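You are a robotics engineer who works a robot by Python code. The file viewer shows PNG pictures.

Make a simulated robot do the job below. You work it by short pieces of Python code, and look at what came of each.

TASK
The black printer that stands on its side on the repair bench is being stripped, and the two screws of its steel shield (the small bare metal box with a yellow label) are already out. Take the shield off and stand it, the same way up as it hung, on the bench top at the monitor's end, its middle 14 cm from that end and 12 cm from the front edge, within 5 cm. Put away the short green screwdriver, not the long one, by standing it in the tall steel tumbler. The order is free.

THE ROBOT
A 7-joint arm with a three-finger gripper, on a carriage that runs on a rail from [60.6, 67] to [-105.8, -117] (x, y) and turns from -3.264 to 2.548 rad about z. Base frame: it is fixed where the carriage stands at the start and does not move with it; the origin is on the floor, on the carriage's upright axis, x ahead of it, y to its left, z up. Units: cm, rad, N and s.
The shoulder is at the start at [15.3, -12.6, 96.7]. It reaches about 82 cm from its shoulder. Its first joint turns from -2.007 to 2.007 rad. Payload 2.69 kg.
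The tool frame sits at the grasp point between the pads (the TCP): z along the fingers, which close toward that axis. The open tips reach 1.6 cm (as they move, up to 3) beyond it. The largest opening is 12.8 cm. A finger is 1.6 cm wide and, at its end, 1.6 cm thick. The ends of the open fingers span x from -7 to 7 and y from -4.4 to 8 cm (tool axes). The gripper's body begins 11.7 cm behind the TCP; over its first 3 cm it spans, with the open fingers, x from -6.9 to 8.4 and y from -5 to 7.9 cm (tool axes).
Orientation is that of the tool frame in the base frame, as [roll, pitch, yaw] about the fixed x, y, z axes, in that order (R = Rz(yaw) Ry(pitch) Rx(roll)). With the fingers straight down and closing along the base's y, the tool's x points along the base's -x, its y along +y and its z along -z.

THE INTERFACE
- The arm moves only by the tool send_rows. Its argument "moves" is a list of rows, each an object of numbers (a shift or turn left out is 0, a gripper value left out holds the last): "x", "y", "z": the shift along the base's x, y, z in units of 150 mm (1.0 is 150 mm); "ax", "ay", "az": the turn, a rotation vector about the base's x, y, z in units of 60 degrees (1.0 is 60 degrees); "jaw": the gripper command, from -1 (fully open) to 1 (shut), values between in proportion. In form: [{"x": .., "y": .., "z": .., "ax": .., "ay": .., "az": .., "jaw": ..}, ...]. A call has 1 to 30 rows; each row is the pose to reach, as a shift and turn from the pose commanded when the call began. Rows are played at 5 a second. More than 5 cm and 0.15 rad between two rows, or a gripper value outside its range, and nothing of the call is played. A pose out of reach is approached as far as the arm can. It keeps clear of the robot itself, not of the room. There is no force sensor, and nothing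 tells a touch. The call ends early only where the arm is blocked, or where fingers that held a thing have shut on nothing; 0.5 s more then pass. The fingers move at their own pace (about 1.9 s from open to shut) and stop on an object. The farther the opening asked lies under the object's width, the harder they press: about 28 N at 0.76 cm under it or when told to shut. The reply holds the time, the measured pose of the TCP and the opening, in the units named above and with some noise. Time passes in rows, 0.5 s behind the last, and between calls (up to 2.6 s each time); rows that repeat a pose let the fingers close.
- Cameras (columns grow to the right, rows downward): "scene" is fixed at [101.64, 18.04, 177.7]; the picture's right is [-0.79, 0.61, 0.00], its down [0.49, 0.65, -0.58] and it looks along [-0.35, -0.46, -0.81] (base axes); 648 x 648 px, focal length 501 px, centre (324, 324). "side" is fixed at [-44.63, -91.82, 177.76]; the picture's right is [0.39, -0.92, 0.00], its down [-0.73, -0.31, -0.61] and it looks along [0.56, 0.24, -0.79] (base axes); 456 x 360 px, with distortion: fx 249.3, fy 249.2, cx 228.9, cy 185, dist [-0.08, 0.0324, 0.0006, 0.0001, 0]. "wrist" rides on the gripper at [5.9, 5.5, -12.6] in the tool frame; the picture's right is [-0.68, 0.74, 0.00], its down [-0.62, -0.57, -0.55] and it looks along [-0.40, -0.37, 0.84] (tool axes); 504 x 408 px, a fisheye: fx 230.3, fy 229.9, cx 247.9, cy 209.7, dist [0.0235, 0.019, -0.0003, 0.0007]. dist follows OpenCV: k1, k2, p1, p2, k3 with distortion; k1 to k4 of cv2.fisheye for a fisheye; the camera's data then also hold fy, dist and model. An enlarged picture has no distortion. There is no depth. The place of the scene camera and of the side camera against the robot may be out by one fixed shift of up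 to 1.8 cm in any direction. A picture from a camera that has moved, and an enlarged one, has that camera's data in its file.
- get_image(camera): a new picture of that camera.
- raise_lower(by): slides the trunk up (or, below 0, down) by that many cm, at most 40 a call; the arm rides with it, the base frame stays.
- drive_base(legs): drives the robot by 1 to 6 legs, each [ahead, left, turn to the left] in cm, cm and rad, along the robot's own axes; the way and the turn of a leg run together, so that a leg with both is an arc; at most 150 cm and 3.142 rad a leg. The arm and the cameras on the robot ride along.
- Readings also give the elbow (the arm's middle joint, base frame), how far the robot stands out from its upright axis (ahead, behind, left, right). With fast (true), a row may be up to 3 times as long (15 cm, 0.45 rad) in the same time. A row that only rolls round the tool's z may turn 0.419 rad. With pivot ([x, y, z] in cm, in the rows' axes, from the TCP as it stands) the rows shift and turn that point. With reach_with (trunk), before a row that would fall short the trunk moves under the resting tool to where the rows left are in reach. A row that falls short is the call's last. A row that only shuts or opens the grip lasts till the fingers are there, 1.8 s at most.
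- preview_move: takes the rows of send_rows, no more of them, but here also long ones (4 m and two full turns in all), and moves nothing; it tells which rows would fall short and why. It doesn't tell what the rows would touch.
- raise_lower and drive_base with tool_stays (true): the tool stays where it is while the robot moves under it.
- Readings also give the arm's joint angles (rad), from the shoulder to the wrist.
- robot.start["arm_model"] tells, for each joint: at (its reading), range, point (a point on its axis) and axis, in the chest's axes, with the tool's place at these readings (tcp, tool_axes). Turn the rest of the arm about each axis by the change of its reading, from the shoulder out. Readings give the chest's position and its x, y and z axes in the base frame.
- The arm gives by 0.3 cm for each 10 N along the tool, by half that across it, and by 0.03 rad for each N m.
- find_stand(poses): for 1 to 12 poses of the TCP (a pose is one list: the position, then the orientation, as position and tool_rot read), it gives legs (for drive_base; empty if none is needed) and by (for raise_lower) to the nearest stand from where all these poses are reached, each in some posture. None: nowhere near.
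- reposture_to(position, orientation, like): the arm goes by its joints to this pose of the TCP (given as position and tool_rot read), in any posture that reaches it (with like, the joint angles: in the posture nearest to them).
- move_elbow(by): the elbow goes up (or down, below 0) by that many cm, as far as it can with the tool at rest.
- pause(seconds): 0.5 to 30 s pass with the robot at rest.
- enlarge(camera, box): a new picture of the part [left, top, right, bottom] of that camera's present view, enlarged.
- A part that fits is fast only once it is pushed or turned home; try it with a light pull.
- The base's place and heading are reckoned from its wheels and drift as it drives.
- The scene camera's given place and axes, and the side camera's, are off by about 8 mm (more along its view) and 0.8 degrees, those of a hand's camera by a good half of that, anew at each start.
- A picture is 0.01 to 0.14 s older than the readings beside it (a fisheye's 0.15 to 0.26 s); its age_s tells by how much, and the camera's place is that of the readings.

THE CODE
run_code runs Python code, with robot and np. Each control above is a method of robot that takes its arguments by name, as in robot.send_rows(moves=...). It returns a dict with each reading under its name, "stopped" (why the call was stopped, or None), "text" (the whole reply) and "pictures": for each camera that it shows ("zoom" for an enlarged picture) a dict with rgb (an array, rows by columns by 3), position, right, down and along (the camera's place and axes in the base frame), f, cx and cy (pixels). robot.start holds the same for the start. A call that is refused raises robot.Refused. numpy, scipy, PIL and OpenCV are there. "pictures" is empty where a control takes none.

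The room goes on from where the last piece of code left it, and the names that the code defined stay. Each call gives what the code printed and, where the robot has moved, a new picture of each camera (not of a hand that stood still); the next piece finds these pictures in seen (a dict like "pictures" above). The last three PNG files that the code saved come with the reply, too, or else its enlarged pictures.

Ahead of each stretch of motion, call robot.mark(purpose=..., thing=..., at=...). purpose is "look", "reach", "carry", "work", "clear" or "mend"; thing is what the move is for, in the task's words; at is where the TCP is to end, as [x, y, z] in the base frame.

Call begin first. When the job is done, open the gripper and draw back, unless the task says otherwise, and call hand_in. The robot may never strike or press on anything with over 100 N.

Request:
begin()

```text
The code runs in /workdir/runs/start0.
time_s: 0.0
position: [30.13, -33.71, 111.74]
tool_rot: [3.141, 0.001, 3.141]
finger_gap: 12.81
joint angles: [0.935, 0.017, 0.079, 1.075, -1.091, 2.632, -2.044]
elbow: [18.79, -16.86, 126.75]
trunk travel left (down, up): [-60.4, 38.6]
robot x, y, heading: [-0.22, 0.09, 0.0]
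stands out: [83.7, 128.9, 90.7, 140.7]
chest position: [-0.09, -0.04, 98.68]
chest axes: [[1.0, 0.0, 0.0], [0.0, 1.0, 0.0], [0.0, 0.0, 1.0]]
at 0 s; pictures: scene, wrist, side
```

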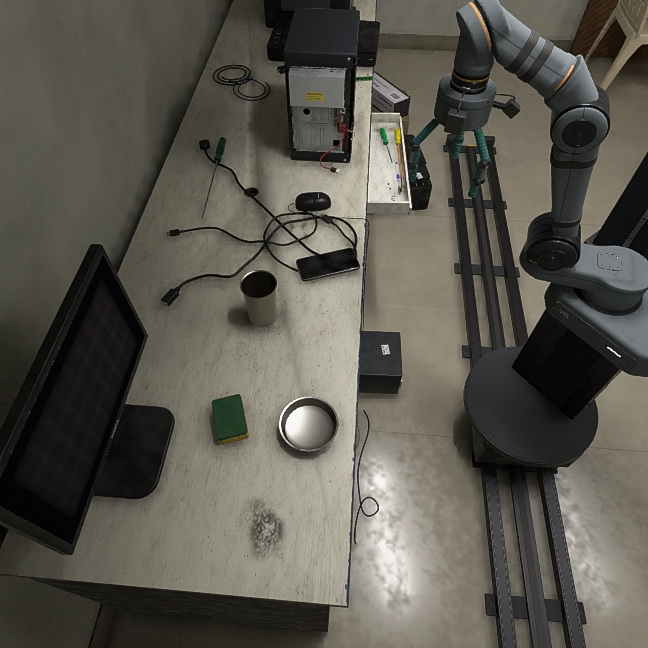

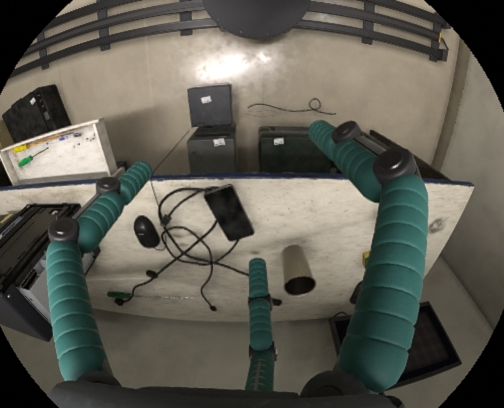

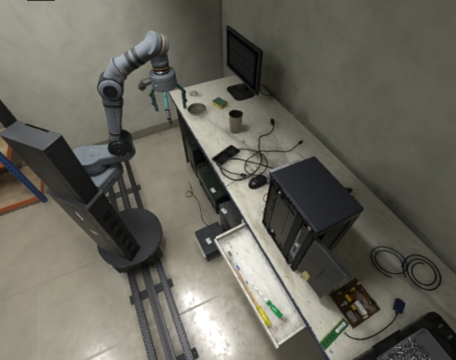

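```python
import numpy as np, cv2
from PIL import Image
print(robot.start.keys())
print(robot.start['arm_model'])
for k,v in robot.start['pictures'].items():
    print(k,{a:b for a,b in v.items() if a!='rgb'})
def zoom(cam,box,name):
    r=robot.enlarge(camera=cam,box=box)
    p=r['pictures']['zoom']
    Image.fromarray(p['rgb']).save(name+'.png')
    print(name,p['rgb'].shape,{a:b for a,b in p.items() if a!='rgb'})
    return p
z1=zoom('scene',[260,0,440,180],'z1')
z2=zoom('scene',[270,45,370,145],'z2')
z3=zoom('scene',[340,100,460,220],'z3')
```

```text
dict_keys(['stopped', 'text', 'time_s', 'position', 'tool_rot', 'finger_gap', 'joint angles', 'elbow', 'trunk travel left (down, up)', 'robot x, y, heading', 'stands out', 'chest position', 'chest axes', 'pictures', 'arm_model'])
{'at': [0.93602, 0.01693, 0.07889, 1.07547, -1.09031, 2.63161, -2.04326], 'range': [[-1.95477, 1.95477], [-2.35619, 2.35619], [-0.31416, 2.70526], [0.03491, 2.56563], [-2.86234, 2.86234], [-2.86234, 2.86234], [-3.00197, 3.00197]], 'point': [[6.0, 0.0, -10.0], [15.31, -12.64, -2.0], [15.31, -12.64, 0.0], [18.65, -17.34, 28.35], [21.78, -21.74, 34.58], [30.17, -33.56, 41.0], [30.18, -33.56, 34.0]], 'axis': [[0.0, 0.0, -1.0], [0.0, 0.0, -1.0], [0.8151, 0.5793, 0.0], [0.8151, 0.5793, 0.0], [0.5297, -0.7455, 0.4046], [0.7712, -0.3942, -0.4999], [0.0003, -0.0002, -1.0]], 'slides': [False, False, False, False, False, False, False], 'tcp': [30.18, -33.56, 13.0], 'tool_axes': [[-1.0, 0.0001, -0.0003], [0.0001, 1.0, -0.0002], [0.0003, -0.0002, -1.0]]}
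scene {'position': array([101.64,  18.04, 177.7 ]), 'right': array([-0.7944,  0.6074,  0.    ]), 'down': array([ 0.4942,  0.6463, -0.5815]), 'along': array([-0.3532, -0.4619, -0.8135]), 'f': 500.6, 'cx': 324.0, 'cy': 324.0, 'age_s': 0.02}
wrist {'position': array([ 24.19, -28.01, 124.17]), 'right': array([6.766e-01, 7.363e-01, 2.000e-04]), 'down': array([ 0.6154, -0.5657,  0.5488]), 'along': array([ 0.4042, -0.3712, -0.836 ]), 'f': 230.3, 'cx': 247.9, 'cy': 209.7, 'fy': 229.9, 'dist': array([ 0.0235,  0.019 , -0.0003,  0.0007]), 'model': 'fisheye', 'age_s': 0.159}
side {'position': array([-44.63, -91.82, 177.76]), 'right': array([ 0.3903, -0.9207,  0.    ]), 'down': array([-0.7298, -0.3094, -0.6097]), 'along': array([ 0.5614,  0.238 , -0.7926]), 'f': 249.3, 'cx': 228.9, 'cy': 185.0, 'fy': 249.2, 'dist': array([-0.08  ,  0.0324,  0.0006,  0.0001,  0.    ]), 'model': 'radial', 'age_s': 0.034}
z1 (648, 648, 3) {'position': array([101.64,  18.04, 177.7 ]), 'right': array([-0.7944,  0.6074,  0.    ]), 'down': array([ 0.4942,  0.6463, -0.5815]), 'along': array([-0.3532, -0.4619, -0.8135]), 'f': 1802.2, 'cx': 230.4, 'cy': 1166.4, 'age_s': 0.02}
z2 (648, 648, 3) {'position': array([101.64,  18.04, 177.7 ]), 'right': array([-0.7944,  0.6074,  0.    ]), 'down': array([ 0.4942,  0.6463, -0.5815]), 'along': array([-0.3532, -0.4619, -0.8135]), 'f': 3244.0, 'cx': 349.9, 'cy': 1807.9, 'age_s': 0.02}
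z3 (648, 648, 3) {'position': array([101.64,  18.04, 177.7 ]), 'right': array([-0.7944,  0.6074,  0.    ]), 'down': array([ 0.4942,  0.6463, -0.5815]), 'along': array([-0.3532, -0.4619, -0.8135]), 'f': 2703.3, 'cx': -86.4, 'cy': 1209.6, 'age_s': 0.02}
at 0 s; pictures: z1.png, z2.png, z3.png
```

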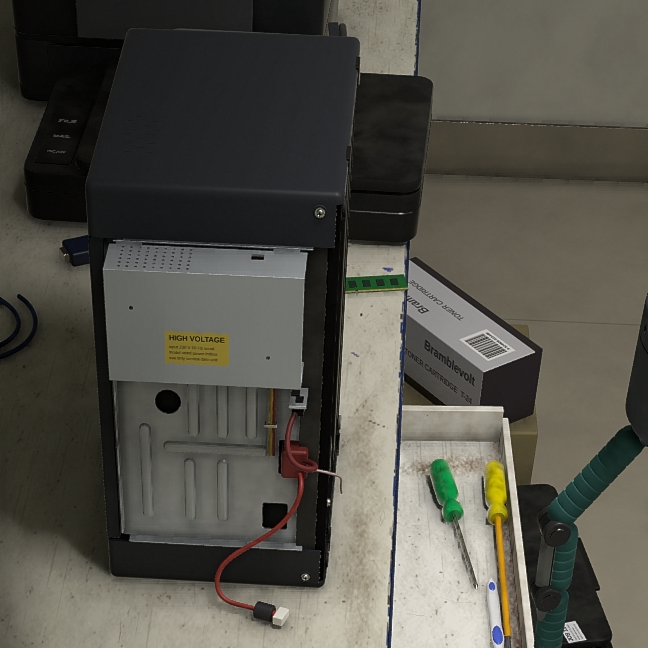

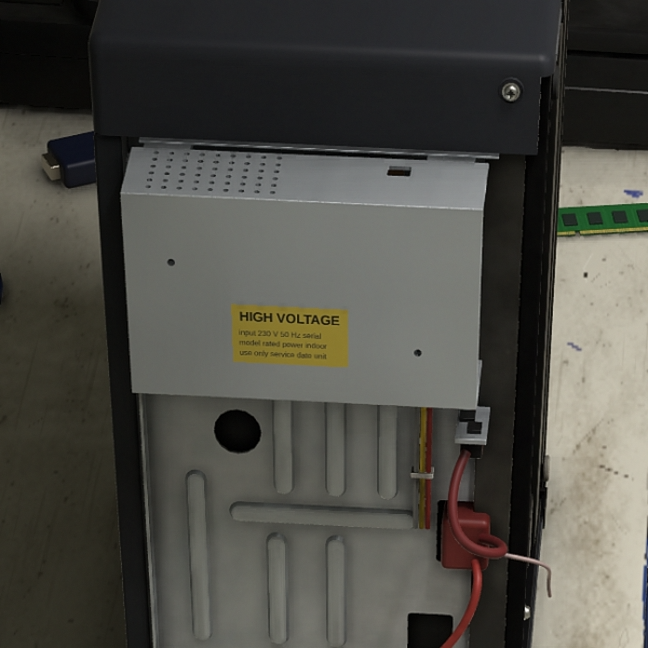

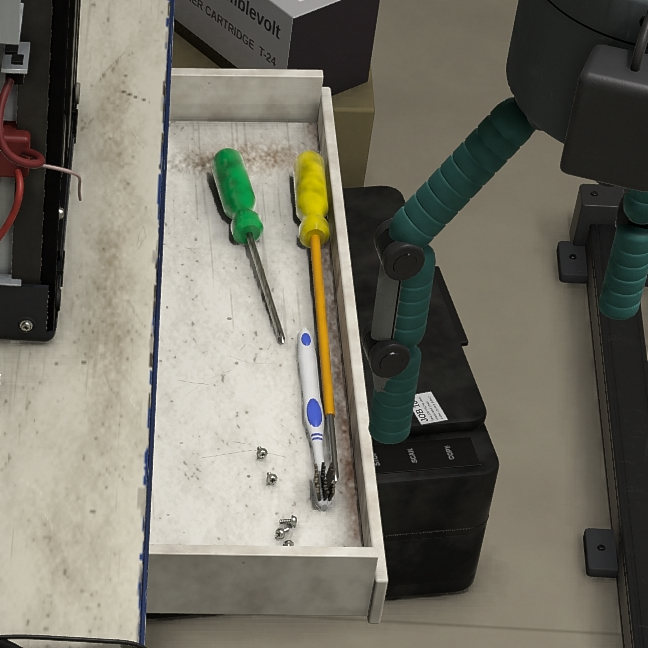

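```python
z4=zoom('side',[200,140,380,320],'z4')
z5=zoom('side',[205,215,345,355],'z5')
z6=zoom('scene',[150,120,370,340],'z6')
```

```text
z4 (360, 456, 3) {'position': array([-44.63, -91.82, 177.76]), 'right': array([ 0.3903, -0.9207,  0.    ]), 'down': array([-0.7298, -0.3094, -0.6097]), 'along': array([ 0.5614,  0.238 , -0.7926]), 'f': 479.6, 'cx': 104.9, 'cy': 89.2, 'age_s': 0.034}
z5 (360, 456, 3) {'position': array([-44.63, -91.82, 177.76]), 'right': array([ 0.3903, -0.9207,  0.    ]), 'down': array([-0.7298, -0.3094, -0.6097]), 'along': array([ 0.5614,  0.238 , -0.7926]), 'f': 609.7, 'cx': 110.1, 'cy': -73.6, 'age_s': 0.034}
z6 (648, 648, 3) {'position': array([101.64,  18.04, 177.7 ]), 'right': array([-0.7944,  0.6074,  0.    ]), 'down': array([ 0.4942,  0.6463, -0.5815]), 'along': array([-0.3532, -0.4619, -0.8135]), 'f': 1474.6, 'cx': 512.5, 'cy': 600.9, 'age_s': 0.02}
at 0 s; pictures: z4.png, z5.png, z6.png
```

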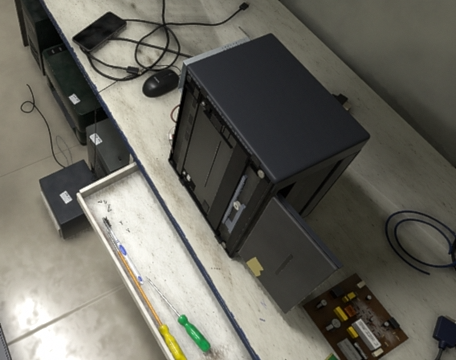

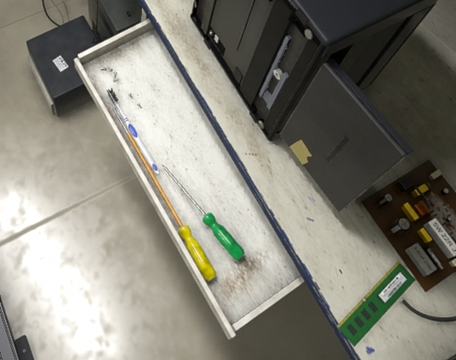

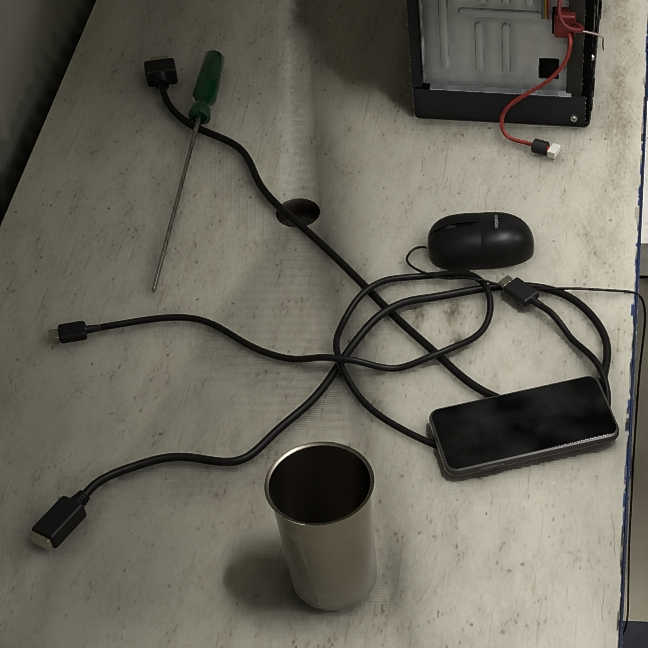

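```python
S=robot.start['pictures']
def ray(p,px):
    u,v=px
    f=p['f'];fy=p.get('fy',f)
    if p.get('model')=='fisheye':
        K=np.array([[f,0,p['cx']],[0,fy,p['cy']],[0,0,1.]])
        a=(u-p['cx'])/f;b=(v-p['cy'])/fy
        td=np.hypot(a,b);k=p['dist'];t=td
        for _ in range(30):
            t=t-(t*(1+k[0]*t**2+k[1]*t**4+k[2]*t**6+k[3]*t**8)-td)/(1+3*k[0]*t**2+5*k[1]*t**4+7*k[2]*t**6+9*k[3]*t**8)
        c=np.array([a/td*np.sin(t),b/td*np.sin(t),np.cos(t)])
    elif p.get('model')=='radial':
        K=np.array([[f,0,p['cx']],[0,fy,p['cy']],[0,0,1.]])
        x=cv2.undistortPoints(np.array([[[u,v]]],float),K,np.array(p['dist']))[0,0]
        c=np.array([x[0],x[1],1])
    else:
        c=np.array([(u-p['cx'])/f,(v-p['cy'])/fy,1])
    d=c[0]*p['right']+c[1]*p['down']+c[2]*p['along']
    return np.array(p['position'],float),d/np.linalg.norm(d)
def proj(p,X):
    d=np.array(X,float)-p['position']
    c=np.array([d@p['right'],d@p['down'],d@p['along']])
    f=p['f'];fy=p.get('fy',f)
    if p.get('model')=='fisheye':
        r=np.hypot(c[0],c[1]);t=np.arctan2(r,c[2]);k=p['dist']
        td=t*(1+k[0]*t**2+k[1]*t**4+k[2]*t**6+k[3]*t**8)
        return np.array([p['cx']+f*td*c[0]/r,p['cy']+fy*td*c[1]/r])
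    x,y=c[0]/c[2],c[1]/c[2]
    if p.get('model')=='radial':
        k1,k2,p1,p2,k3=p['dist'];r2=x*x+y*y;s=1+k1*r2+k2*r2**2+k3*r2**3
        x,y=x*s+2*p1*x*y+p2*(r2+2*x*x),y*s+p1*(r2+2*y*y)+2*p2*x*y
    return np.array([p['cx']+f*x,p['cy']+fy*y])
def tri(*obs):
    A=np.zeros((3,3));b=np.zeros(3);rs=[]
    for p,px in obs:
        o,d=ray(p,px);M=np.eye(3)-np.outer(d,d);A+=M;b+=M@o;rs.append((o,M))
    X=np.linalg.solve(A,b)
    return X,[round(float(np.linalg.norm(M@(X-o))),2) for o,M in rs]
def onz(p,px,z):
    o,d=ray(p,px);return o+d*(z-o[2])/d[2]
U=np.array([166.4,184,0]);U/=np.linalg.norm(U);V=np.array([U[1],-U[0],0]);Z=np.array([0,0,1.])
def uv(X): return np.round(np.array([X@U,X@V,X[2]]),2)
def B(u,v,z): return u*U+v*V+z*Z
np.set_printoptions(suppress=True,precision=3)
z7=zoom('side',[160,70,270,157],'z7')
z8=zoom('scene',[200,440,400,640],'z8')
z9=zoom('wrist',[150,140,400,340],'z9')
```

```text
z7 (360, 456, 3) {'position': array([-44.63, -91.82, 177.76]), 'right': array([ 0.39 , -0.921,  0.   ]), 'down': array([-0.73 , -0.309, -0.61 ]), 'along': array([ 0.561,  0.238, -0.793]), 'f': 1000.7, 'cx': 285.2, 'cy': 472.1, 'age_s': 0.034}
z8 (648, 648, 3) {'position': array([101.64,  18.04, 177.7 ]), 'right': array([-0.794,  0.607,  0.   ]), 'down': array([ 0.494,  0.646, -0.582]), 'along': array([-0.353, -0.462, -0.814]), 'f': 1622.0, 'cx': 401.8, 'cy': -375.8, 'age_s': 0.02}
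z9 (504, 504, 3) {'position': array([ 24.19, -28.01, 124.17]), 'right': array([0.677, 0.736, 0.   ]), 'down': array([ 0.615, -0.566,  0.549]), 'along': array([ 0.404, -0.371, -0.836]), 'f': 369.9, 'cx': 185.9, 'cy': 182.3, 'age_s': 0.159}
at 0 s; pictures: z7.png, z8.png, z9.png
```

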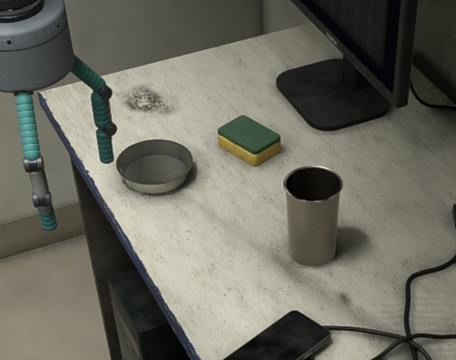

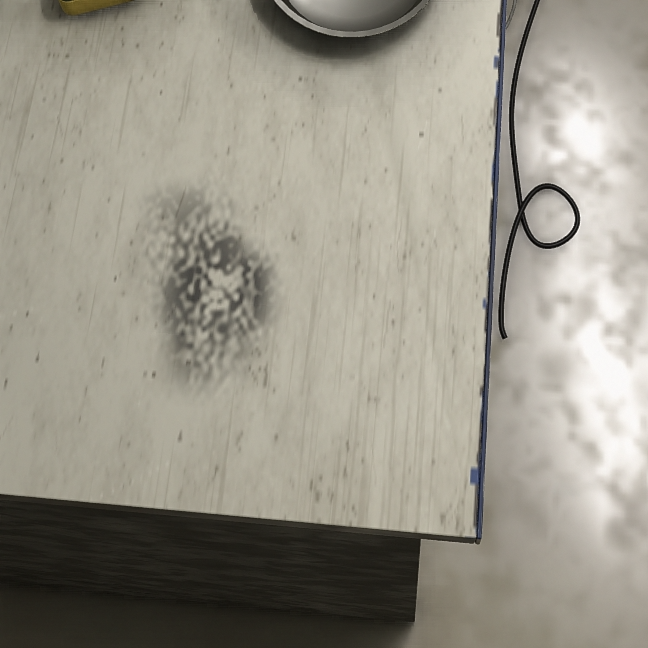

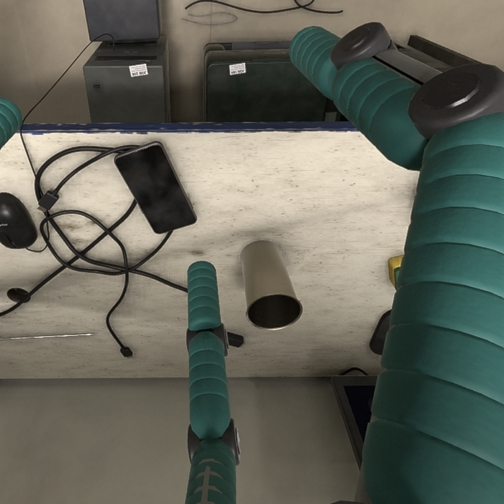

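```python
def T(name,*obs):
    X,e=tri(*obs);print(name,np.round(X,2),'uv',uv(X),e);return X
T('corner',(z8,(479,538)),(z7,(38,92)),(S['wrist'],(474,184)))
T('corner2',(z8,(479,538)),(z7,(38,92)))
T('tumbler rim',(z6,(319.5,483)),(z7,(313,183)),(z9,(273.5,311)))
T('tumbler rim2',(z6,(319.5,483)),(z7,(313,183)))
T('tip',(z3,(282,343)),(z5,(164,167)))
T('butt',(z3,(226,152)),(z5,(241,256)))
T('ybutt',(z3,(310,155)),(z5,(211,276)))
T('prn top far wall',(z1,(128,30)),(z4,(370,138)))
T('prn top far front',(z1,(358,39)),(z4,(273,183)))
T('prn top near wall',(z1,(88,180)),(z4,(272,34)))
T('prn top near front',(z1,(346,192)),(z4,(185,65)))
print(uv(np.array(robot.start['position'])))
za=zoom('side',[255,145,335,208],'za')
zb=zoom('side',[225,265,301,325],'zb')
zc=zoom('wrist',[0,180,150,350],'zc')
```

```text
corner [90.87 12.58 75.41] uv [70.28 58.96 75.41] [0.98, 1.7, 0.86]
corner2 [90.81 12.92 75.96] uv [70.49 58.69 75.96] [1.29, 1.29]
tumbler rim [ 67.7  -49.5   89.16] uv [ 8.7  83.42 89.16] [1.04, 0.98, 0.83]
tumbler rim2 [ 68.14 -49.17  89.67] uv [ 9.23 83.51 89.67] [0.84, 0.84]
tip [-10.7  -88.09  64.1 ] uv [-72.51  51.15  64.1 ] [0.09, 0.09]
butt [ -19.71 -104.45   66.31] uv [-90.69  55.44  66.31] [0.03, 0.03]
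ybutt [ -24.34 -100.8    66.14] uv [-91.09  49.55  66.14] [0.01, 0.01]
prn top far wall [   9.99 -115.4   111.57] uv [-78.89  84.82 111.57] [0.19, 0.19]
prn top far front [  -4.04 -102.61  111.53] uv [-78.81  65.83 111.53] [0.31, 0.31]
prn top near wall [ 27.06 -96.34 111.81] uv [-53.31  84.69 111.81] [0.32, 0.32]
prn top near front [ 13.06 -83.41 111.86] uv [-53.11  65.63 111.86] [0.33, 0.33]
[ -4.79  44.96 111.74]
za (360, 456, 3) {'position': array([-44.63, -91.82, 177.76]), 'right': array([ 0.39 , -0.921,  0.   ]), 'down': array([-0.73 , -0.309, -0.61 ]), 'along': array([ 0.561,  0.238, -0.793]), 'f': 1391.9, 'cx': -146.0, 'cy': 228.1, 'age_s': 0.034}
zb (360, 456, 3) {'position': array([-44.63, -91.82, 177.76]), 'right': array([ 0.39 , -0.921,  0.   ]), 'down': array([-0.73 , -0.309, -0.61 ]), 'along': array([ 0.561,  0.238, -0.793]), 'f': 1416.5, 'cx': 28.8, 'cy': -458.2, 'age_s': 0.034}
zc (504, 504, 3) {'position': array([ 24.19, -28.01, 124.17]), 'right': array([0.677, 0.736, 0.   ]), 'down': array([ 0.615, -0.566,  0.549]), 'along': array([ 0.404, -0.371, -0.836]), 'f': 214.9, 'cx': 460.7, 'cy': 42.9, 'age_s': 0.159}
at 0 s; pictures: za.png, zb.png, zc.png
```

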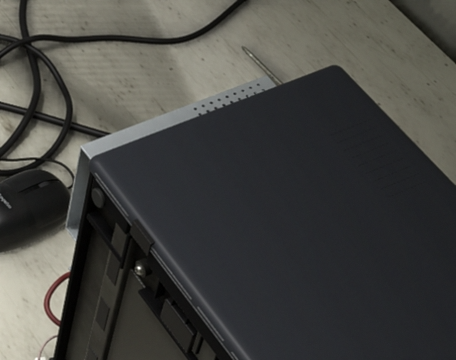

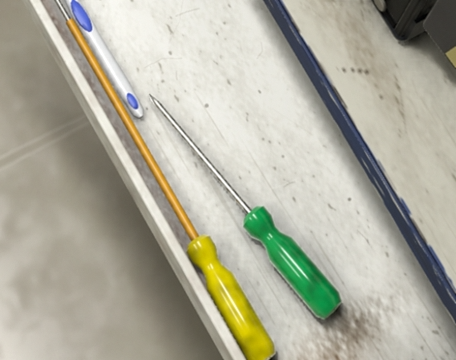

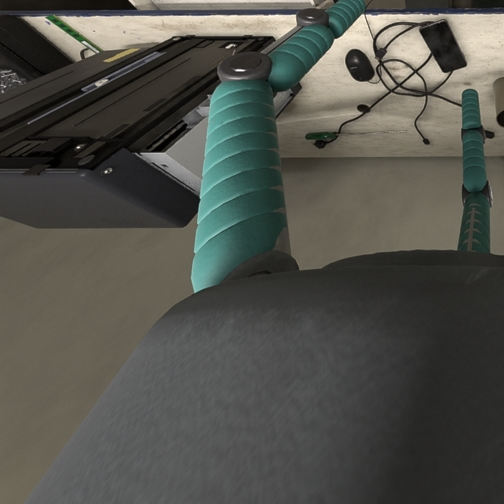

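```python
a=T('sh top out front',(z2,(482,209)),(za,(80,149)))
b=T('sh top out wall',(z2,(121,192)),(za,(265,77)))
c=T('sh bot out front',(z2,(475,409)),(za,(66,228)))
print(uv(onz(z2,(489,164),a[2])),uv(onz(z2,(131,147),b[2])))
T('long tip',(z6,(153,292)),(za,(243,47)))
print('long butt',uv(onz(z6,(215,53),77)))
T('tip',(z3,(282,343)),(zb,(150,95)))
T('collar',(z3,(248,234)),(zb,(250,212)))
zd=zoom('scene',[400,60,540,200],'zd')
ze=zoom('side',[115,50,215,130],'ze')
zf=zoom('wrist',[0,110,130,200],'zf')
```

```text
sh top out front [ 17.63 -82.26 107.38] uv [-49.19  68.25 107.38] [0.43, 0.43]
sh top out wall [ 28.87 -92.11 107.52] uv [-48.95  83.2  107.52] [0.39, 0.39]
sh bot out front [ 17.68 -82.31  98.62] uv [-49.19  68.32  98.62] [0.36, 0.36]
[-53.17  68.58 107.38] [-53.02  83.61 107.52]
long tip [ 63.41 -89.21  77.59] uv [-23.63 106.87  77.59] [0.5, 0.5]
long butt [-64.1  109.43  77.  ]
tip [-10.44 -87.74  64.39] uv [-72.08  51.1   64.39] [0.18, 0.18]
collar [-15.72 -97.34  65.26] uv [-82.74  53.63  65.26] [0.11, 0.11]
zd (648, 648, 3) {'position': array([101.64,  18.04, 177.7 ]), 'right': array([-0.794,  0.607,  0.   ]), 'down': array([ 0.494,  0.646, -0.582]), 'along': array([-0.353, -0.462, -0.814]), 'f': 2317.2, 'cx': -351.8, 'cy': 1221.9, 'age_s': 0.02}
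ze (360, 456, 3) {'position': array([-44.63, -91.82, 177.76]), 'right': array([ 0.39 , -0.921,  0.   ]), 'down': array([-0.73 , -0.309, -0.61 ]), 'along': array([ 0.561,  0.238, -0.793]), 'f': 1059.4, 'cx': 508.2, 'cy': 594.5, 'age_s': 0.034}
zf (504, 504, 3) {'position': array([ 24.19, -28.01, 124.17]), 'right': array([0.677, 0.736, 0.   ]), 'down': array([ 0.615, -0.566,  0.549]), 'along': array([ 0.404, -0.371, -0.836]), 'f': 401.2, 'cx': 727.3, 'cy': 407.7, 'age_s': 0.159}
at 0 s; pictures: zd.png, ze.png, zf.png
```

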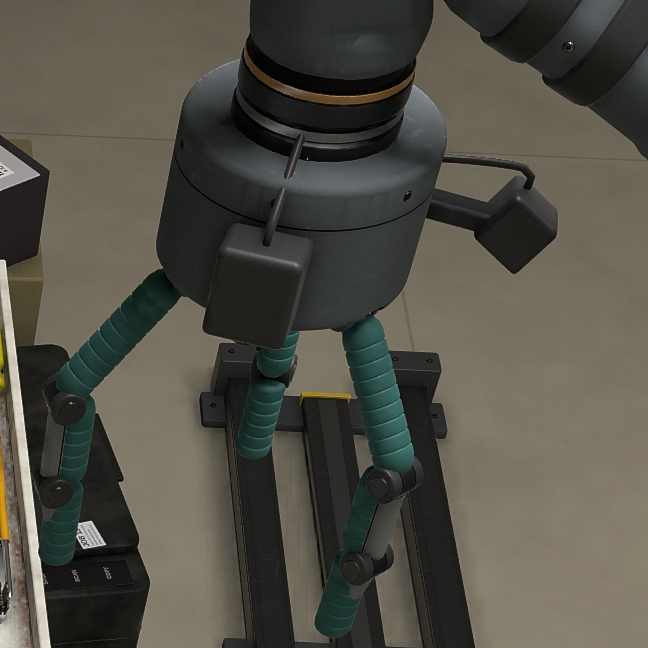

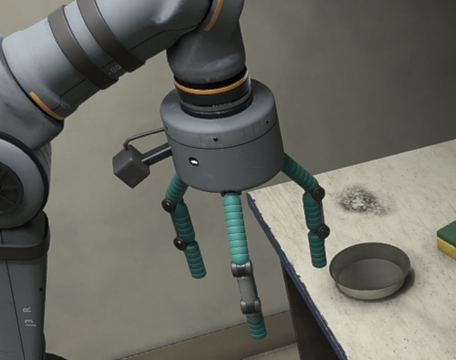

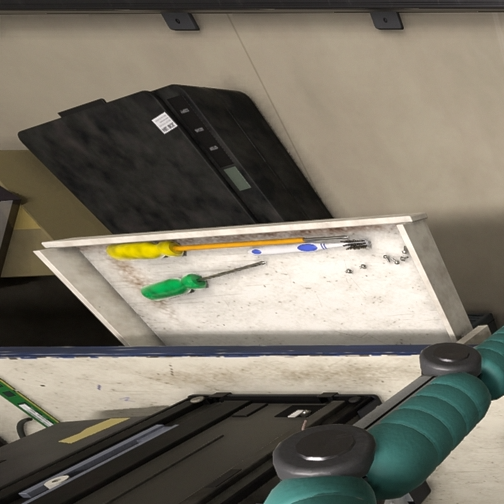

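```python
from scipy.spatial.transform import Rotation as Rot, Slerp
from scipy.optimize import least_squares
AM=robot.start['arm_model']
def fk(q,full=False):
    R=np.eye(3);t=np.zeros(3);pts=[]
    for i in range(7):
        p=np.array(AM['point'][i]);a=np.array(AM['axis'][i]);a=a/np.linalg.norm(a)
        pts.append(R@p+t)
        Ri=Rot.from_rotvec(a*(q[i]-AM['at'][i])).as_matrix()
        t=R@(p-Ri@p)+t;R=R@Ri
    P=R@np.array(AM['tcp'])+t;Rt=R@np.array(AM['tool_axes']).T
    return (P,Rt,pts) if full else (P,Rt)
def RT(r): return Rot.from_euler('xyz',r['tool_rot']).as_matrix()
st=robot.start
P0=np.array(st['position']);R0=RT(st)
for ang in (90,-30,210):
    d=np.array([np.cos(np.radians(ang))*7.2,np.sin(np.radians(ang))*7.2,0.8])
    X=P0+R0@d
    print(ang,proj(zd,X),proj(ze,X),proj(S['wrist'],X))
print('cam',proj(zd,S['wrist']['position']),proj(ze,S['wrist']['position']))
for n,o in {'f90':((zd,(333,620)),(ze,(198,270))),'f-30':((zd,(255,442)),(ze,(257,330))),'f210':((zd,(58,548)),(ze,(319,260))),'cambox':((zd,(517,224)),(ze,(131,166)))}.items():
    X=T(n,*o);print('  tool',R0.T@(X-P0))
# bench edge
for px in [(421,0),(409,240),(398,420),(390,640)]: print(uv(onz(z1,px,76)))
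for px in [(503,0),(479,538),(0,494)]: print(uv(onz(z8,px,76)))
for px in [(148,0),(358,358)]: print(uv(onz(z5,px,76)))
for px in [(30,130),(350,128)]: print(uv(onz(z9,px,76)))
for px in [(5,354),(410,353)]: print(uv(onz(zf,px,76)))
g1=zoom('scene',[280,55,334,109],'g1')
g2=zoom('scene',[315,60,369,114],'g2')
g3=zoom('scene',[365,118,419,172],'g3')
```

```text
90 [336.476 636.191] [211.4   268.141] [332.658 136.252]
-30 [255.776 458.427] [270.302 329.378] [143.077 177.197]
210 [ 58.687 564.181] [331.58  259.411] [263.897 273.103]
cam [491.78  293.984] [157.375 184.22 ]
f90 [ 29.29 -26.5  111.33] uv [ -0.01  39.5  111.33] [0.8, 0.8]
  tool [0.848 7.209 0.412]
f-30 [ 23.17 -37.19 111.47] uv [-12.05  42.13 111.47] [0.73, 0.73]
  tool [ 6.96  -3.489  0.257]
f210 [ 35.69 -37.1  111.44] uv [ -3.58  51.36 111.44] [0.75, 0.75]
  tool [-5.565 -3.387  0.304]
cambox [ 22.73 -27.95 126.69] uv [ -5.49  35.6  126.69] [0.73, 0.73]
  tool [  7.393   5.763 -14.958]
[-177.37   59.98   76.  ]
[-116.96   60.03   76.  ]
[-82.36  60.25  76.  ]
[-48.58  59.99  76.  ]
[39.   60.08 76.  ]
[70.27 59.96 76.  ]
[70.32 86.68 76.  ]
[-46.33  60.54  76.  ]
[-108.6    60.84   76.  ]
[-26.94  59.25  76.  ]
[18.6  59.31 76.  ]
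[-100.04   59.1    76.  ]
[-46.54  59.39  76.  ]
g1 (648, 648, 3) {'position': array([101.64,  18.04, 177.7 ]), 'right': array([-0.794,  0.607,  0.   ]), 'down': array([ 0.494,  0.646, -0.582]), 'along': array([-0.353, -0.462, -0.814]), 'f': 6007.4, 'cx': 528.0, 'cy': 3228.0, 'age_s': 0.02}
g2 (648, 648, 3) {'position': array([101.64,  18.04, 177.7 ]), 'right': array([-0.794,  0.607,  0.   ]), 'down': array([ 0.494,  0.646, -0.582]), 'along': array([-0.353, -0.462, -0.814]), 'f': 6007.4, 'cx': 108.0, 'cy': 3168.0, 'age_s': 0.02}
g3 (648, 648, 3) {'position': array([101.64,  18.04, 177.7 ]), 'right': array([-0.794,  0.607,  0.   ]), 'down': array([ 0.494,  0.646, -0.582]), 'along': array([-0.353, -0.462, -0.814]), 'f': 6007.4, 'cx': -492.0, 'cy': 2472.0, 'age_s': 0.02}
at 0 s; pictures: g1.png, g2.png, g3.png
```

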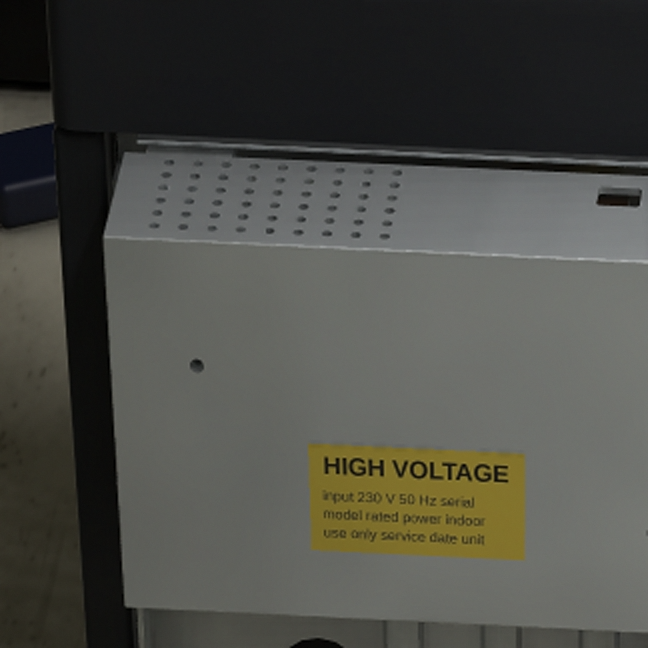

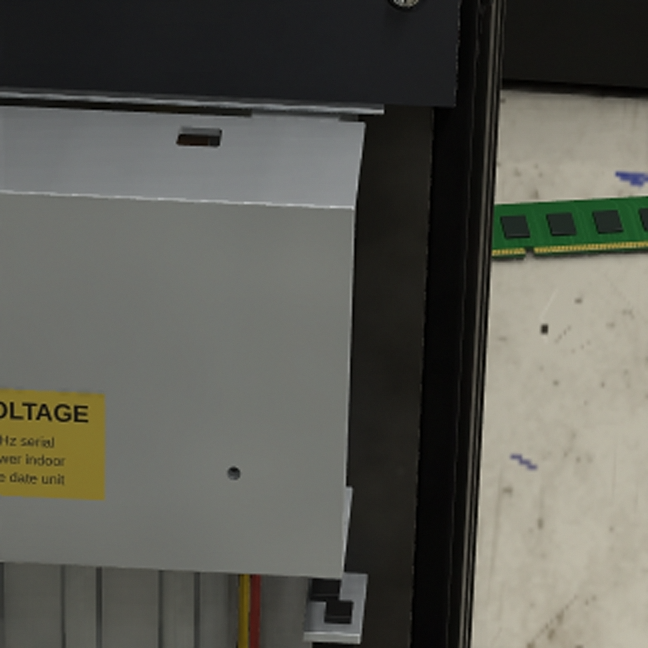

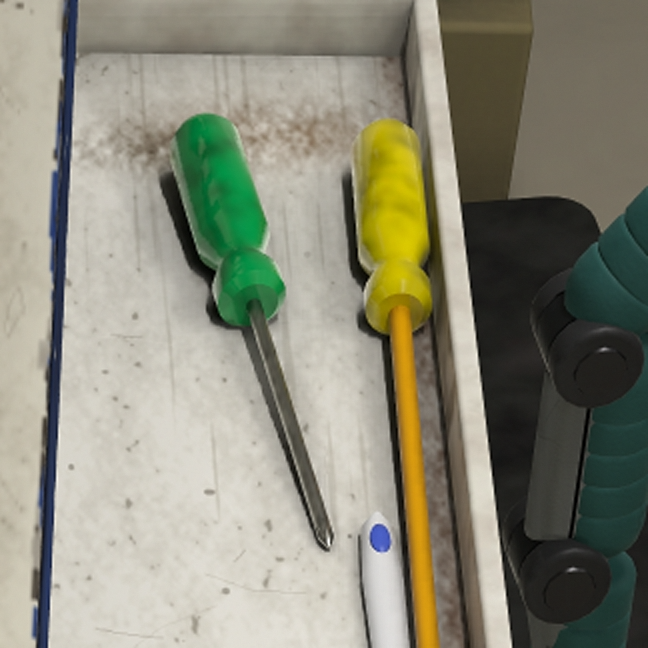

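```python
RNG=np.array(AM['range'])
def ikstep(q,P,R,it=30):
    q=np.array(q,float)
    for _ in range(it):
        p,r=fk(q);e=np.r_[(P-p)/30,Rot.from_matrix(R@r.T).as_rotvec()]
        if np.linalg.norm(e)<1e-4:break
        J=np.zeros((6,7))
        for i in range(7):
            dq=q.copy();dq[i]+=1e-4;p2,r2=fk(dq);J[:,i]=np.r_[(p2-p)/30,Rot.from_matrix(r2@r.T).as_rotvec()]/1e-4
        q=np.clip(q+J.T@np.linalg.solve(J@J.T+1e-3*np.eye(6),e),RNG[:,0],RNG[:,1])
    return q,np.linalg.norm(e)
def simpath(q,chest,P1,R1,n=25):
    p,r=fk(q);s=Slerp([0,1],Rot.from_matrix([r,R1]));w=0
    for t in np.linspace(0,1,n+1)[1:]:
        q,e=ikstep(q,p+(P1-chest-p)*t,s(t).as_matrix());w=max(w,e)
    print(np.round(q,2),'worst',round(w,4));return q
def frame(z,y=None,x=None):
    z=np.array(z,float);z/=np.linalg.norm(z)
    if y is not None:
        y=np.array(y,float);y=y-z*(y@z);y/=np.linalg.norm(y);x=np.cross(y,z)
    else:
        x=np.array(x,float);x=x-z*(x@z);x/=np.linalg.norm(x);y=np.cross(z,x)
    return np.c_[x,y,z]
q0=np.array(st['joint angles'])
tipd=B(0.975,-0.225,0)
Rg=frame(-Z,x=-tipd)
for ub in (-60,-68,-76):
    print(ub);ch=B(ub,0,98.7)
    q=simpath(q0,ch,B(-87,54,82),Rg)
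    q=simpath(q,ch,B(-87,54,66),Rg)
    q=simpath(q,ch,B(-87,54,85),Rg)
    q=simpath(q,ch,B(ub-5,46,100),Rg)
    ch=B(-8,0,98.7)
    q=simpath(q,ch,B(9,83.5,108),frame(V,x=Z))
    q=simpath(q,ch,B(9,83.5,93),frame(V,x=Z))
    q=simpath(q,ch,B(0,60,103),frame(V,x=Z))
print(frame(V,x=Z)[:,1]@U)
```

```text
-60
[ 1.26  0.05  0.68  1.42 -0.34  1.22 -2.71] worst 0.0001
[ 1.23  0.08  1.02  1.5  -0.19  0.73 -2.57] worst 0.0
[ 1.27  0.04  0.65  1.35 -0.38  1.35 -2.75] worst 0.0
[ 0.99 -0.07 -0.01  1.71 -0.53  1.74 -2.52] worst 0.0
[ 0.79 -0.42  0.57  1.74 -2.86  0.94 -0.63] worst 0.0051
[ 1.3  -1.08  1.06  1.45 -2.86  1.21 -0.68] worst 0.0013
[ 1.86 -1.85  0.44  2.31 -2.83  1.52 -0.71] worst 0.001
-68
[ 1.15  0.03  0.56  1.66 -0.29  1.08 -2.53] worst 0.0001
[ 1.12  0.07  0.93  1.73 -0.14  0.55 -2.39] worst 0.0
[ 1.15  0.02  0.51  1.6  -0.33  1.21 -2.57] worst 0.0
[ 0.99 -0.07 -0.01  1.71 -0.53  1.74 -2.52] worst 0.0
[ 0.79 -0.42  0.57  1.74 -2.86  0.94 -0.63] worst 0.0052
[ 1.3  -1.08  1.06  1.45 -2.86  1.21 -0.68] worst 0.0013
[ 1.86 -1.85  0.44  2.31 -2.83  1.52 -0.71] worst 0.001
-76
[ 1.02  0.01  0.47  1.82 -0.27  1.   -2.36] worst 0.0001
[ 1.    0.04  0.88  1.89 -0.11  0.43 -2.21] worst 0.0
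[ 1.03  0.    0.42  1.76 -0.31  1.13 -2.4 ] worst 0.0
[ 0.99 -0.07 -0.01  1.71 -0.53  1.74 -2.52] worst 0.0
[ 0.79 -0.42  0.57  1.74 -2.86  0.94 -0.63] worst 0.0052
[ 1.3  -1.08  1.06  1.45 -2.86  1.21 -0.68] worst 0.0013
[ 1.86 -1.85  0.44  2.31 -2.83  1.52 -0.71] worst 0.001
-1.0
at 0 s; pictures: none, as the robot has not moved
```

```python
def show(r):
    global cur
    cur=r
    print('stopped',r['stopped'],'t',r['time_s'],'tcp uvz',uv(np.array(r['position'])),'rot',r['tool_rot'],'gap',r['finger_gap'],'q',r['joint angles'],'base',r['robot x, y, heading'],'chest',r['chest position'],'elbow',uv(np.array(r['elbow'])))
robot.mark(purpose='reach',thing='short green screwdriver',at=B(-87.5,54,66).tolist())
d=-64*U
r=robot.drive_base(legs=[[d[0],d[1],0]]);print(r['text']);show(r)
```

```text
time_s: 3.9
position: [-13.54, -81.86, 111.72]
tool_rot: [-3.14, 0.0, -3.135]
finger_gap: 12.81
joint angles: [0.935, 0.017, 0.079, 1.075, -1.091, 2.632, -2.044]
elbow: [-25.03, -65.69, 127.04]
trunk travel left (down, up): [-60.4, 38.6]
robot x, y, heading: [-43.99, -48.32, 0.008]
stands out: [128.3, 85.5, 138.5, 91.8]
chest position: [-43.76, -48.35, 98.65]
chest axes: [[1.0, 0.0062, 0.0001], [-0.0062, 1.0, 0.0001], [-0.0001, -0.0001, 1.0]]
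stopped None t 3.9 tcp uvz [-69.8   44.86 111.72] rot [-3.14, 0.0, -3.135] gap 12.81 q [0.935, 0.017, 0.079, 1.075, -1.091, 2.632, -2.044] base [-43.99, -48.32, 0.008] chest [-43.76, -48.35, 98.65] elbow [-65.51  25.5  127.04]
at 4 s; pictures: scene, wrist, side
```

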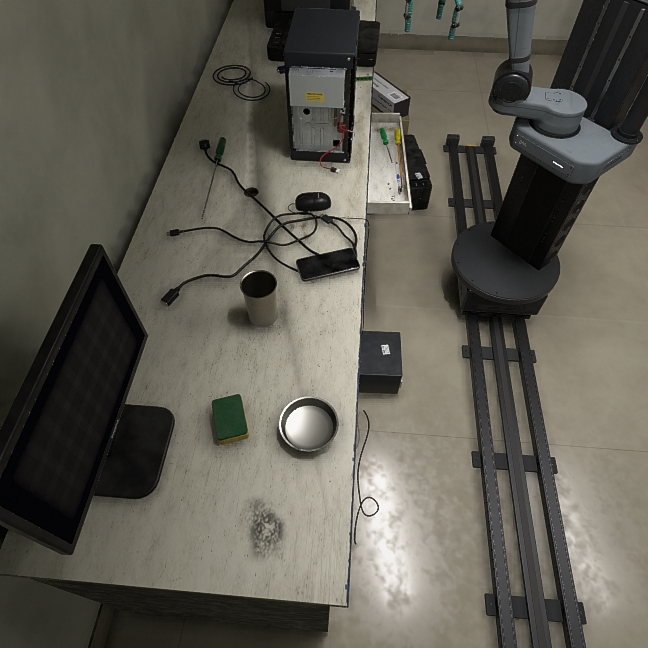

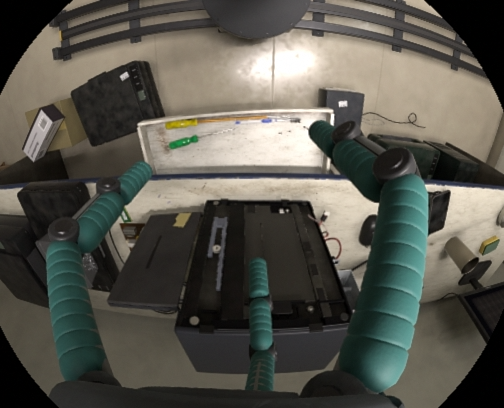

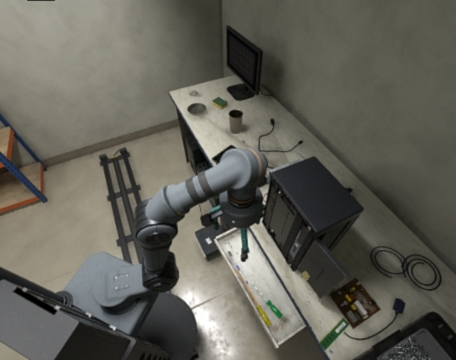

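```python
W1=seen['wrist']
h1=zoom('wrist',[140,95,250,195],'h1')
h2=zoom('wrist',[290,230,390,330],'h2')
h3=zoom('scene',[390,0,490,70],'h3')
```

```text
h1 (504, 504, 3) {'position': array([-19.53, -76.3 , 124.16]), 'right': array([ 0.672,  0.741, -0.   ]), 'down': array([ 0.619, -0.561,  0.549]), 'along': array([ 0.406, -0.369, -0.836]), 'f': 904.8, 'cx': 495.1, 'cy': 544.3, 'age_s': 0.17}
h2 (504, 504, 3) {'position': array([-19.53, -76.3 , 124.16]), 'right': array([ 0.672,  0.741, -0.   ]), 'down': array([ 0.619, -0.561,  0.549]), 'along': array([ 0.406, -0.369, -0.836]), 'f': 858.5, 'cx': -159.0, 'cy': -67.6, 'age_s': 0.17}
h3 (648, 648, 3) {'position': array([101.64,  18.04, 177.7 ]), 'right': array([-0.794,  0.607,  0.   ]), 'down': array([ 0.494,  0.646, -0.582]), 'along': array([-0.353, -0.462, -0.814]), 'f': 3244.0, 'cx': -427.7, 'cy': 2099.5, 'age_s': 0.031}
at 4 s; pictures: h1.png, h2.png, h3.png
```

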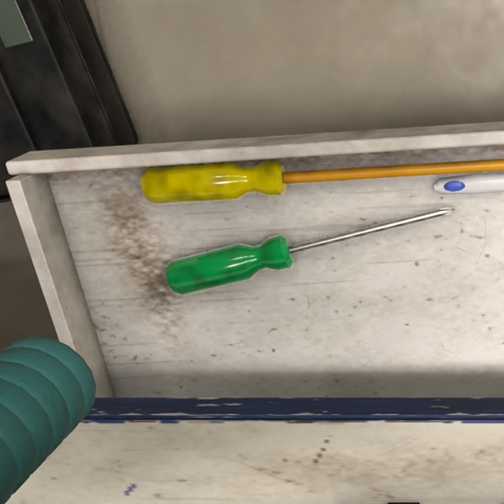

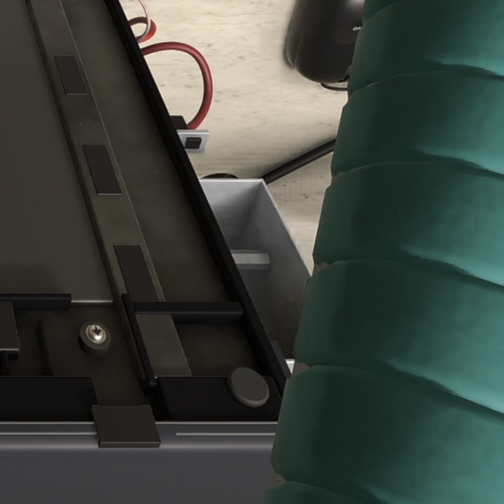

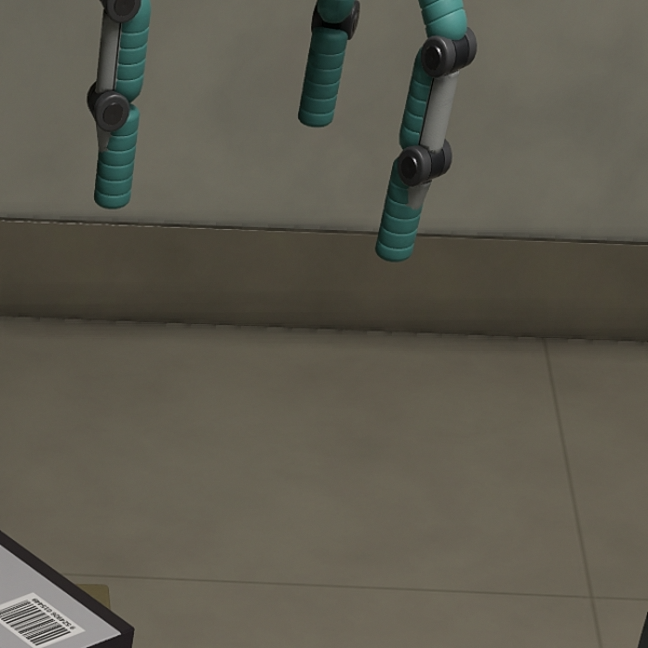

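```python
T('tip all',(h1,(454,209)),(g3,(327,548)),(zb,(150,95)),(zf,(267,261)))
T('tip wrist',(h1,(454,209)),(zf,(267,261)))
T('collar all',(h1,(290,250)),(g3,(251,306)),(zb,(250,212)),(zf,(203,279)))
T('collar wrist',(h1,(290,250)),(zf,(203,279)))
T('butt',(h1,(168,279)),(g3,(200,135)),(zb,(330,310)),(zf,(143,294)))
for n,px in {'butt':(168,279),'collar':(290,250),'neck':(261,256),'w1':(220,249),'w2':(227,284),'y1':(215,198),'y2':(215,165)}.items(): print(n,uv(onz(h1,px,65.3)))
print('tip',uv(onz(h1,(454,209),64.3)))
for px in [(100,420),(500,421),(100,398),(500,398)]: print(uv(onz(h1,px,76)),uv(onz(h1,px,73.5)))
T('drawer corner',(h1,(8,182)),(z3,(323,72)),(z5,(233,324)))
for px in [(20,172),(450,142)]: print(uv(onz(h1,px,72)))
P1=np.array(cur['position']);R1=RT(cur)
for ang in (90,-30,210):
    d=np.array([np.cos(np.radians(ang))*7.2,np.sin(np.radians(ang))*7.2,0.8])
    print(ang,proj(h3,P1+R1@d))
h4=zoom('wrist',[160,112,210,157],'h4')
h5=zoom('wrist',[325,260,370,310],'h5')
```

```text
tip all [-10.7  -87.6   63.78] uv [-72.15  50.82  63.78] [0.32, 0.6, 0.32, 0.6]
tip wrist [-10.99 -87.66  62.97] uv [-72.39  50.65  62.97] [0.11, 0.11]
collar all [-16.05 -97.21  64.42] uv [-82.86  53.3   64.42] [0.38, 0.72, 0.46, 0.8]
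collar wrist [-16.47 -97.43  63.29] uv [-83.31  53.13  63.29] [0.15, 0.15]
butt [ -20.21 -104.28   65.55] uv [-90.9   54.96  65.55] [0.44, 0.54, 0.41, 0.46]
butt [-91.07  54.59  65.3 ]
collar [-82.87  52.73  65.3 ]
neck [-84.79  53.11  65.3 ]
w1 [-87.35  52.67  65.3 ]
w2 [-87.27  54.92  65.3 ]
y1 [-87.14  49.54  65.3 ]
y2 [-86.81  47.62  65.3 ]
tip [-72.33  50.45  64.3 ]
[-92.8   59.59  76.  ] [-94.    60.78  73.5 ]
[-69.44  59.68  76.  ] [-69.43  60.88  73.5 ]
[-92.47  58.2   76.  ] [-93.65  59.32  73.5 ]
[-69.44  58.23  76.  ] [-69.43  59.35  73.5 ]
drawer corner [ -29.84 -105.45   68.1 ] uv [-98.23  48.6   68.1 ] [0.59, 0.25, 0.35]
[-95.51  46.71  72.  ]
[-72.12  45.24  72.  ]
90 [401.346 263.516]
-30 [322.595 129.203]
210 [118.856 210.379]
h4 (504, 504, 3) {'position': array([-19.53, -76.3 , 124.16]), 'right': array([ 0.672,  0.741, -0.   ]), 'down': array([ 0.619, -0.561,  0.549]), 'along': array([ 0.406, -0.369, -0.836]), 'f': 1880.2, 'cx': 809.2, 'cy': 916.6, 'age_s': 0.17}
h5 (504, 504, 3) {'position': array([-19.53, -76.3 , 124.16]), 'right': array([ 0.672,  0.741, -0.   ]), 'down': array([ 0.619, -0.561,  0.549]), 'along': array([ 0.406, -0.369, -0.836]), 'f': 1797.5, 'cx': -622.2, 'cy': -413.6, 'age_s': 0.17}
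at 4 s; pictures: h4.png, h5.png
```

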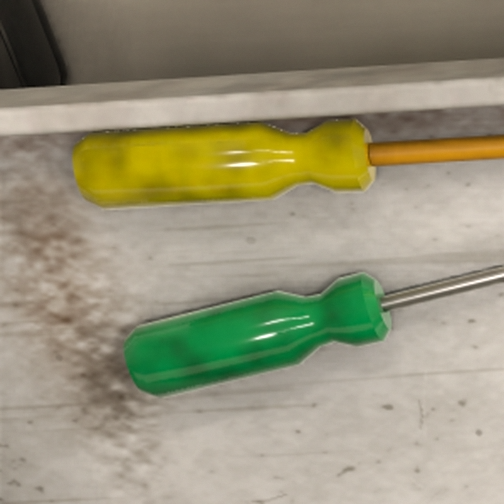

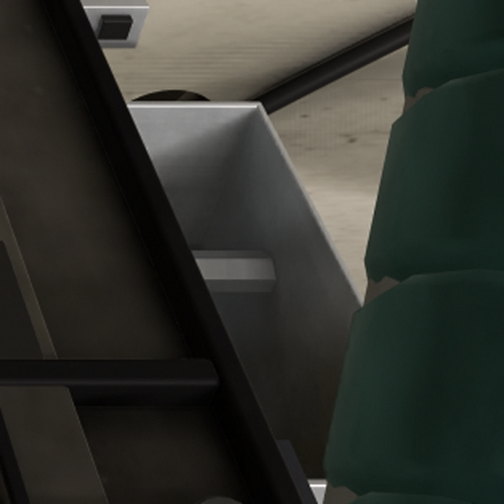

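```python
from math import comb
def jawof(g): return float(np.clip(1-2*g/12.8,-1,1))
def bez(pts,t):
    n=len(pts)-1
    return sum(comb(n,i)*t**i*(1-t)**(n-i)*np.array(p,float) for i,p in enumerate(pts))
def sm(t): t=np.clip(t,0,1);return t*t*(3-2*t)
def mkrows(ctrl,R1=None,gap=None,gap0=None,step=4.0,rstep=0.13,rspan=(0,1),gspan=(0,0.8),nmin=2,P0=None,R0=None):
    P0=np.array(cur['position']) if P0 is None else P0
    R0=RT(cur) if R0 is None else R0
    if R1 is None: R1=R0
    rv=Rot.from_matrix(R1@R0.T).as_rotvec()
    pts=[P0]+list(ctrl)
    tt=np.linspace(0,1,401)
    Ps=np.array([bez(pts,t) for t in tt])
    fr=tt if rspan==(0,1) else sm((tt-rspan[0])/(rspan[1]-rspan[0]))
    ds=np.maximum(np.linalg.norm(np.diff(Ps,axis=0),axis=1)/step,np.abs(np.diff(fr))*np.linalg.norm(rv)/rstep)+1e-9
    s=np.r_[0,np.cumsum(ds)]
    n=max(nmin,int(np.ceil(s[-1]+2)))
    # trapezoid speed with 2-row ramps
    tau=np.linspace(0,n,n*20+1);vel=np.minimum(1,np.minimum(tau,n-tau)/2);pos=np.r_[0,np.cumsum((vel[1:]+vel[:-1])/2)];pos=pos/pos[-1]*s[-1]
    rows=[]
    g0=cur['finger_gap'] if gap0 is None else gap0
    for k in range(1,n+1):
        t=np.interp(pos[k*20],s,tt);d=(bez(pts,t)-P0)/15;a=rv*np.interp(t,tt,fr)/(np.pi/3)
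        row=dict(x=float(d[0]),y=float(d[1]),z=float(d[2]),ax=float(a[0]),ay=float(a[1]),az=float(a[2]))
        if gap is not None: row['jaw']=jawof(g0+(gap-g0)*np.clip((k/n-gspan[0])/(gspan[1]-gspan[0]),0,1))
        rows.append(row)
    return rows
def go(*a,**k):
    rows=mkrows(*a,**k);print(len(rows),'rows')
    r=robot.send_rows(moves=rows);show(r);return r
def pv(*a,**k):
    rows=mkrows(*a,**k);print(len(rows),'rows');print(robot.preview_move(moves=rows)['text'])
tipd=B(18.7,-4.1,0);tipd/=np.linalg.norm(tipd)
Rg=frame(-Z,x=-tipd)
butt=B(-91.1,54.9,0)
G=butt+3.1*tipd-0.85*Rg[:,1]
print(uv(G))
Hov=G+Z*75-0.5*V
pv([Hov+Z*18-2*V,Hov],Rg,gap=5.6,rspan=(0,0.8),gspan=(0,0.6))
robot.mark(purpose='reach',thing='short green screwdriver',at=(G+66.6*Z).tolist())
r=go([Hov+Z*18-2*V,Hov],Rg,gap=5.6,rspan=(0,0.8),gspan=(0,0.6))
```

```text
[-87.89  55.07   0.  ]
14 rows
every row is in reach
14 rows
stopped None t 7.2 tcp uvz [-87.95  54.81  75.02] rot [3.138, 0.0, -2.09] gap 5.58 q [1.178, 0.066, 0.763, 1.595, -0.244, 0.916, -2.527] base [-44.01, -48.34, 0.008] chest [-43.77, -48.37, 98.65] elbow [-79.12  38.21 117.11]
at 7 s; pictures: scene, wrist, side
```

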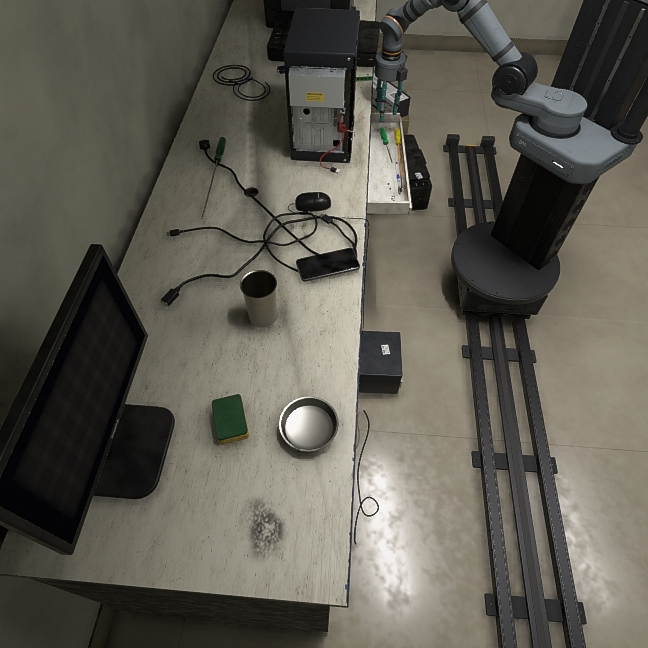

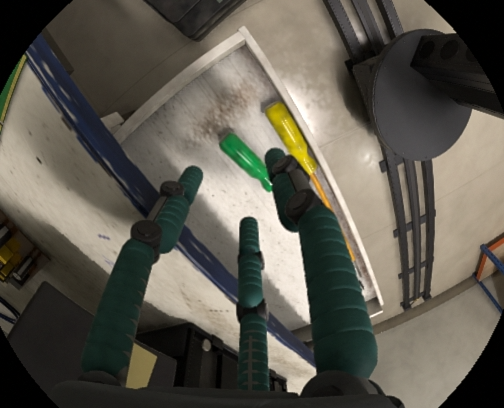

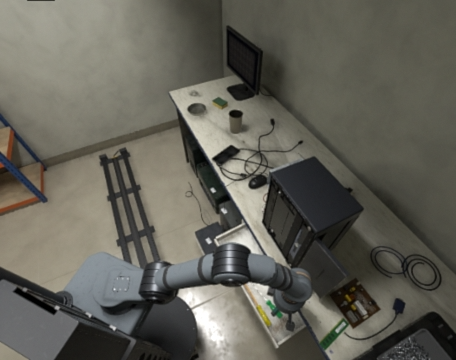

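```python
W2=seen['wrist'];st2=cur
i1=zoom('wrist',[170,90,330,250],'i1')
i2=zoom('scene',[350,75,440,165],'i2')
i3=zoom('side',[240,280,316,340],'i3')
```

```text
i1 (504, 504, 3) {'position': array([ -25.95, -104.23,   87.71]), 'right': array([-0.303,  0.953,  0.003]), 'down': array([0.799, 0.252, 0.547]), 'along': array([ 0.52 ,  0.168, -0.837]), 'f': 637.7, 'cx': 244.6, 'cy': 382.3, 'age_s': 0.178}
i2 (648, 648, 3) {'position': array([101.64,  18.04, 177.7 ]), 'right': array([-0.794,  0.607,  0.   ]), 'down': array([ 0.494,  0.646, -0.582]), 'along': array([-0.353, -0.462, -0.814]), 'f': 3604.5, 'cx': -187.2, 'cy': 1792.8, 'age_s': 0.039}
i3 (360, 456, 3) {'position': array([-44.63, -91.82, 177.76]), 'right': array([ 0.39 , -0.921,  0.   ]), 'down': array([-0.73 , -0.309, -0.61 ]), 'along': array([ 0.561,  0.238, -0.793]), 'f': 1395.4, 'cx': -55.5, 'cy': -537.7, 'age_s': 0.019}
at 7 s; pictures: i1.png, i2.png, i3.png
```

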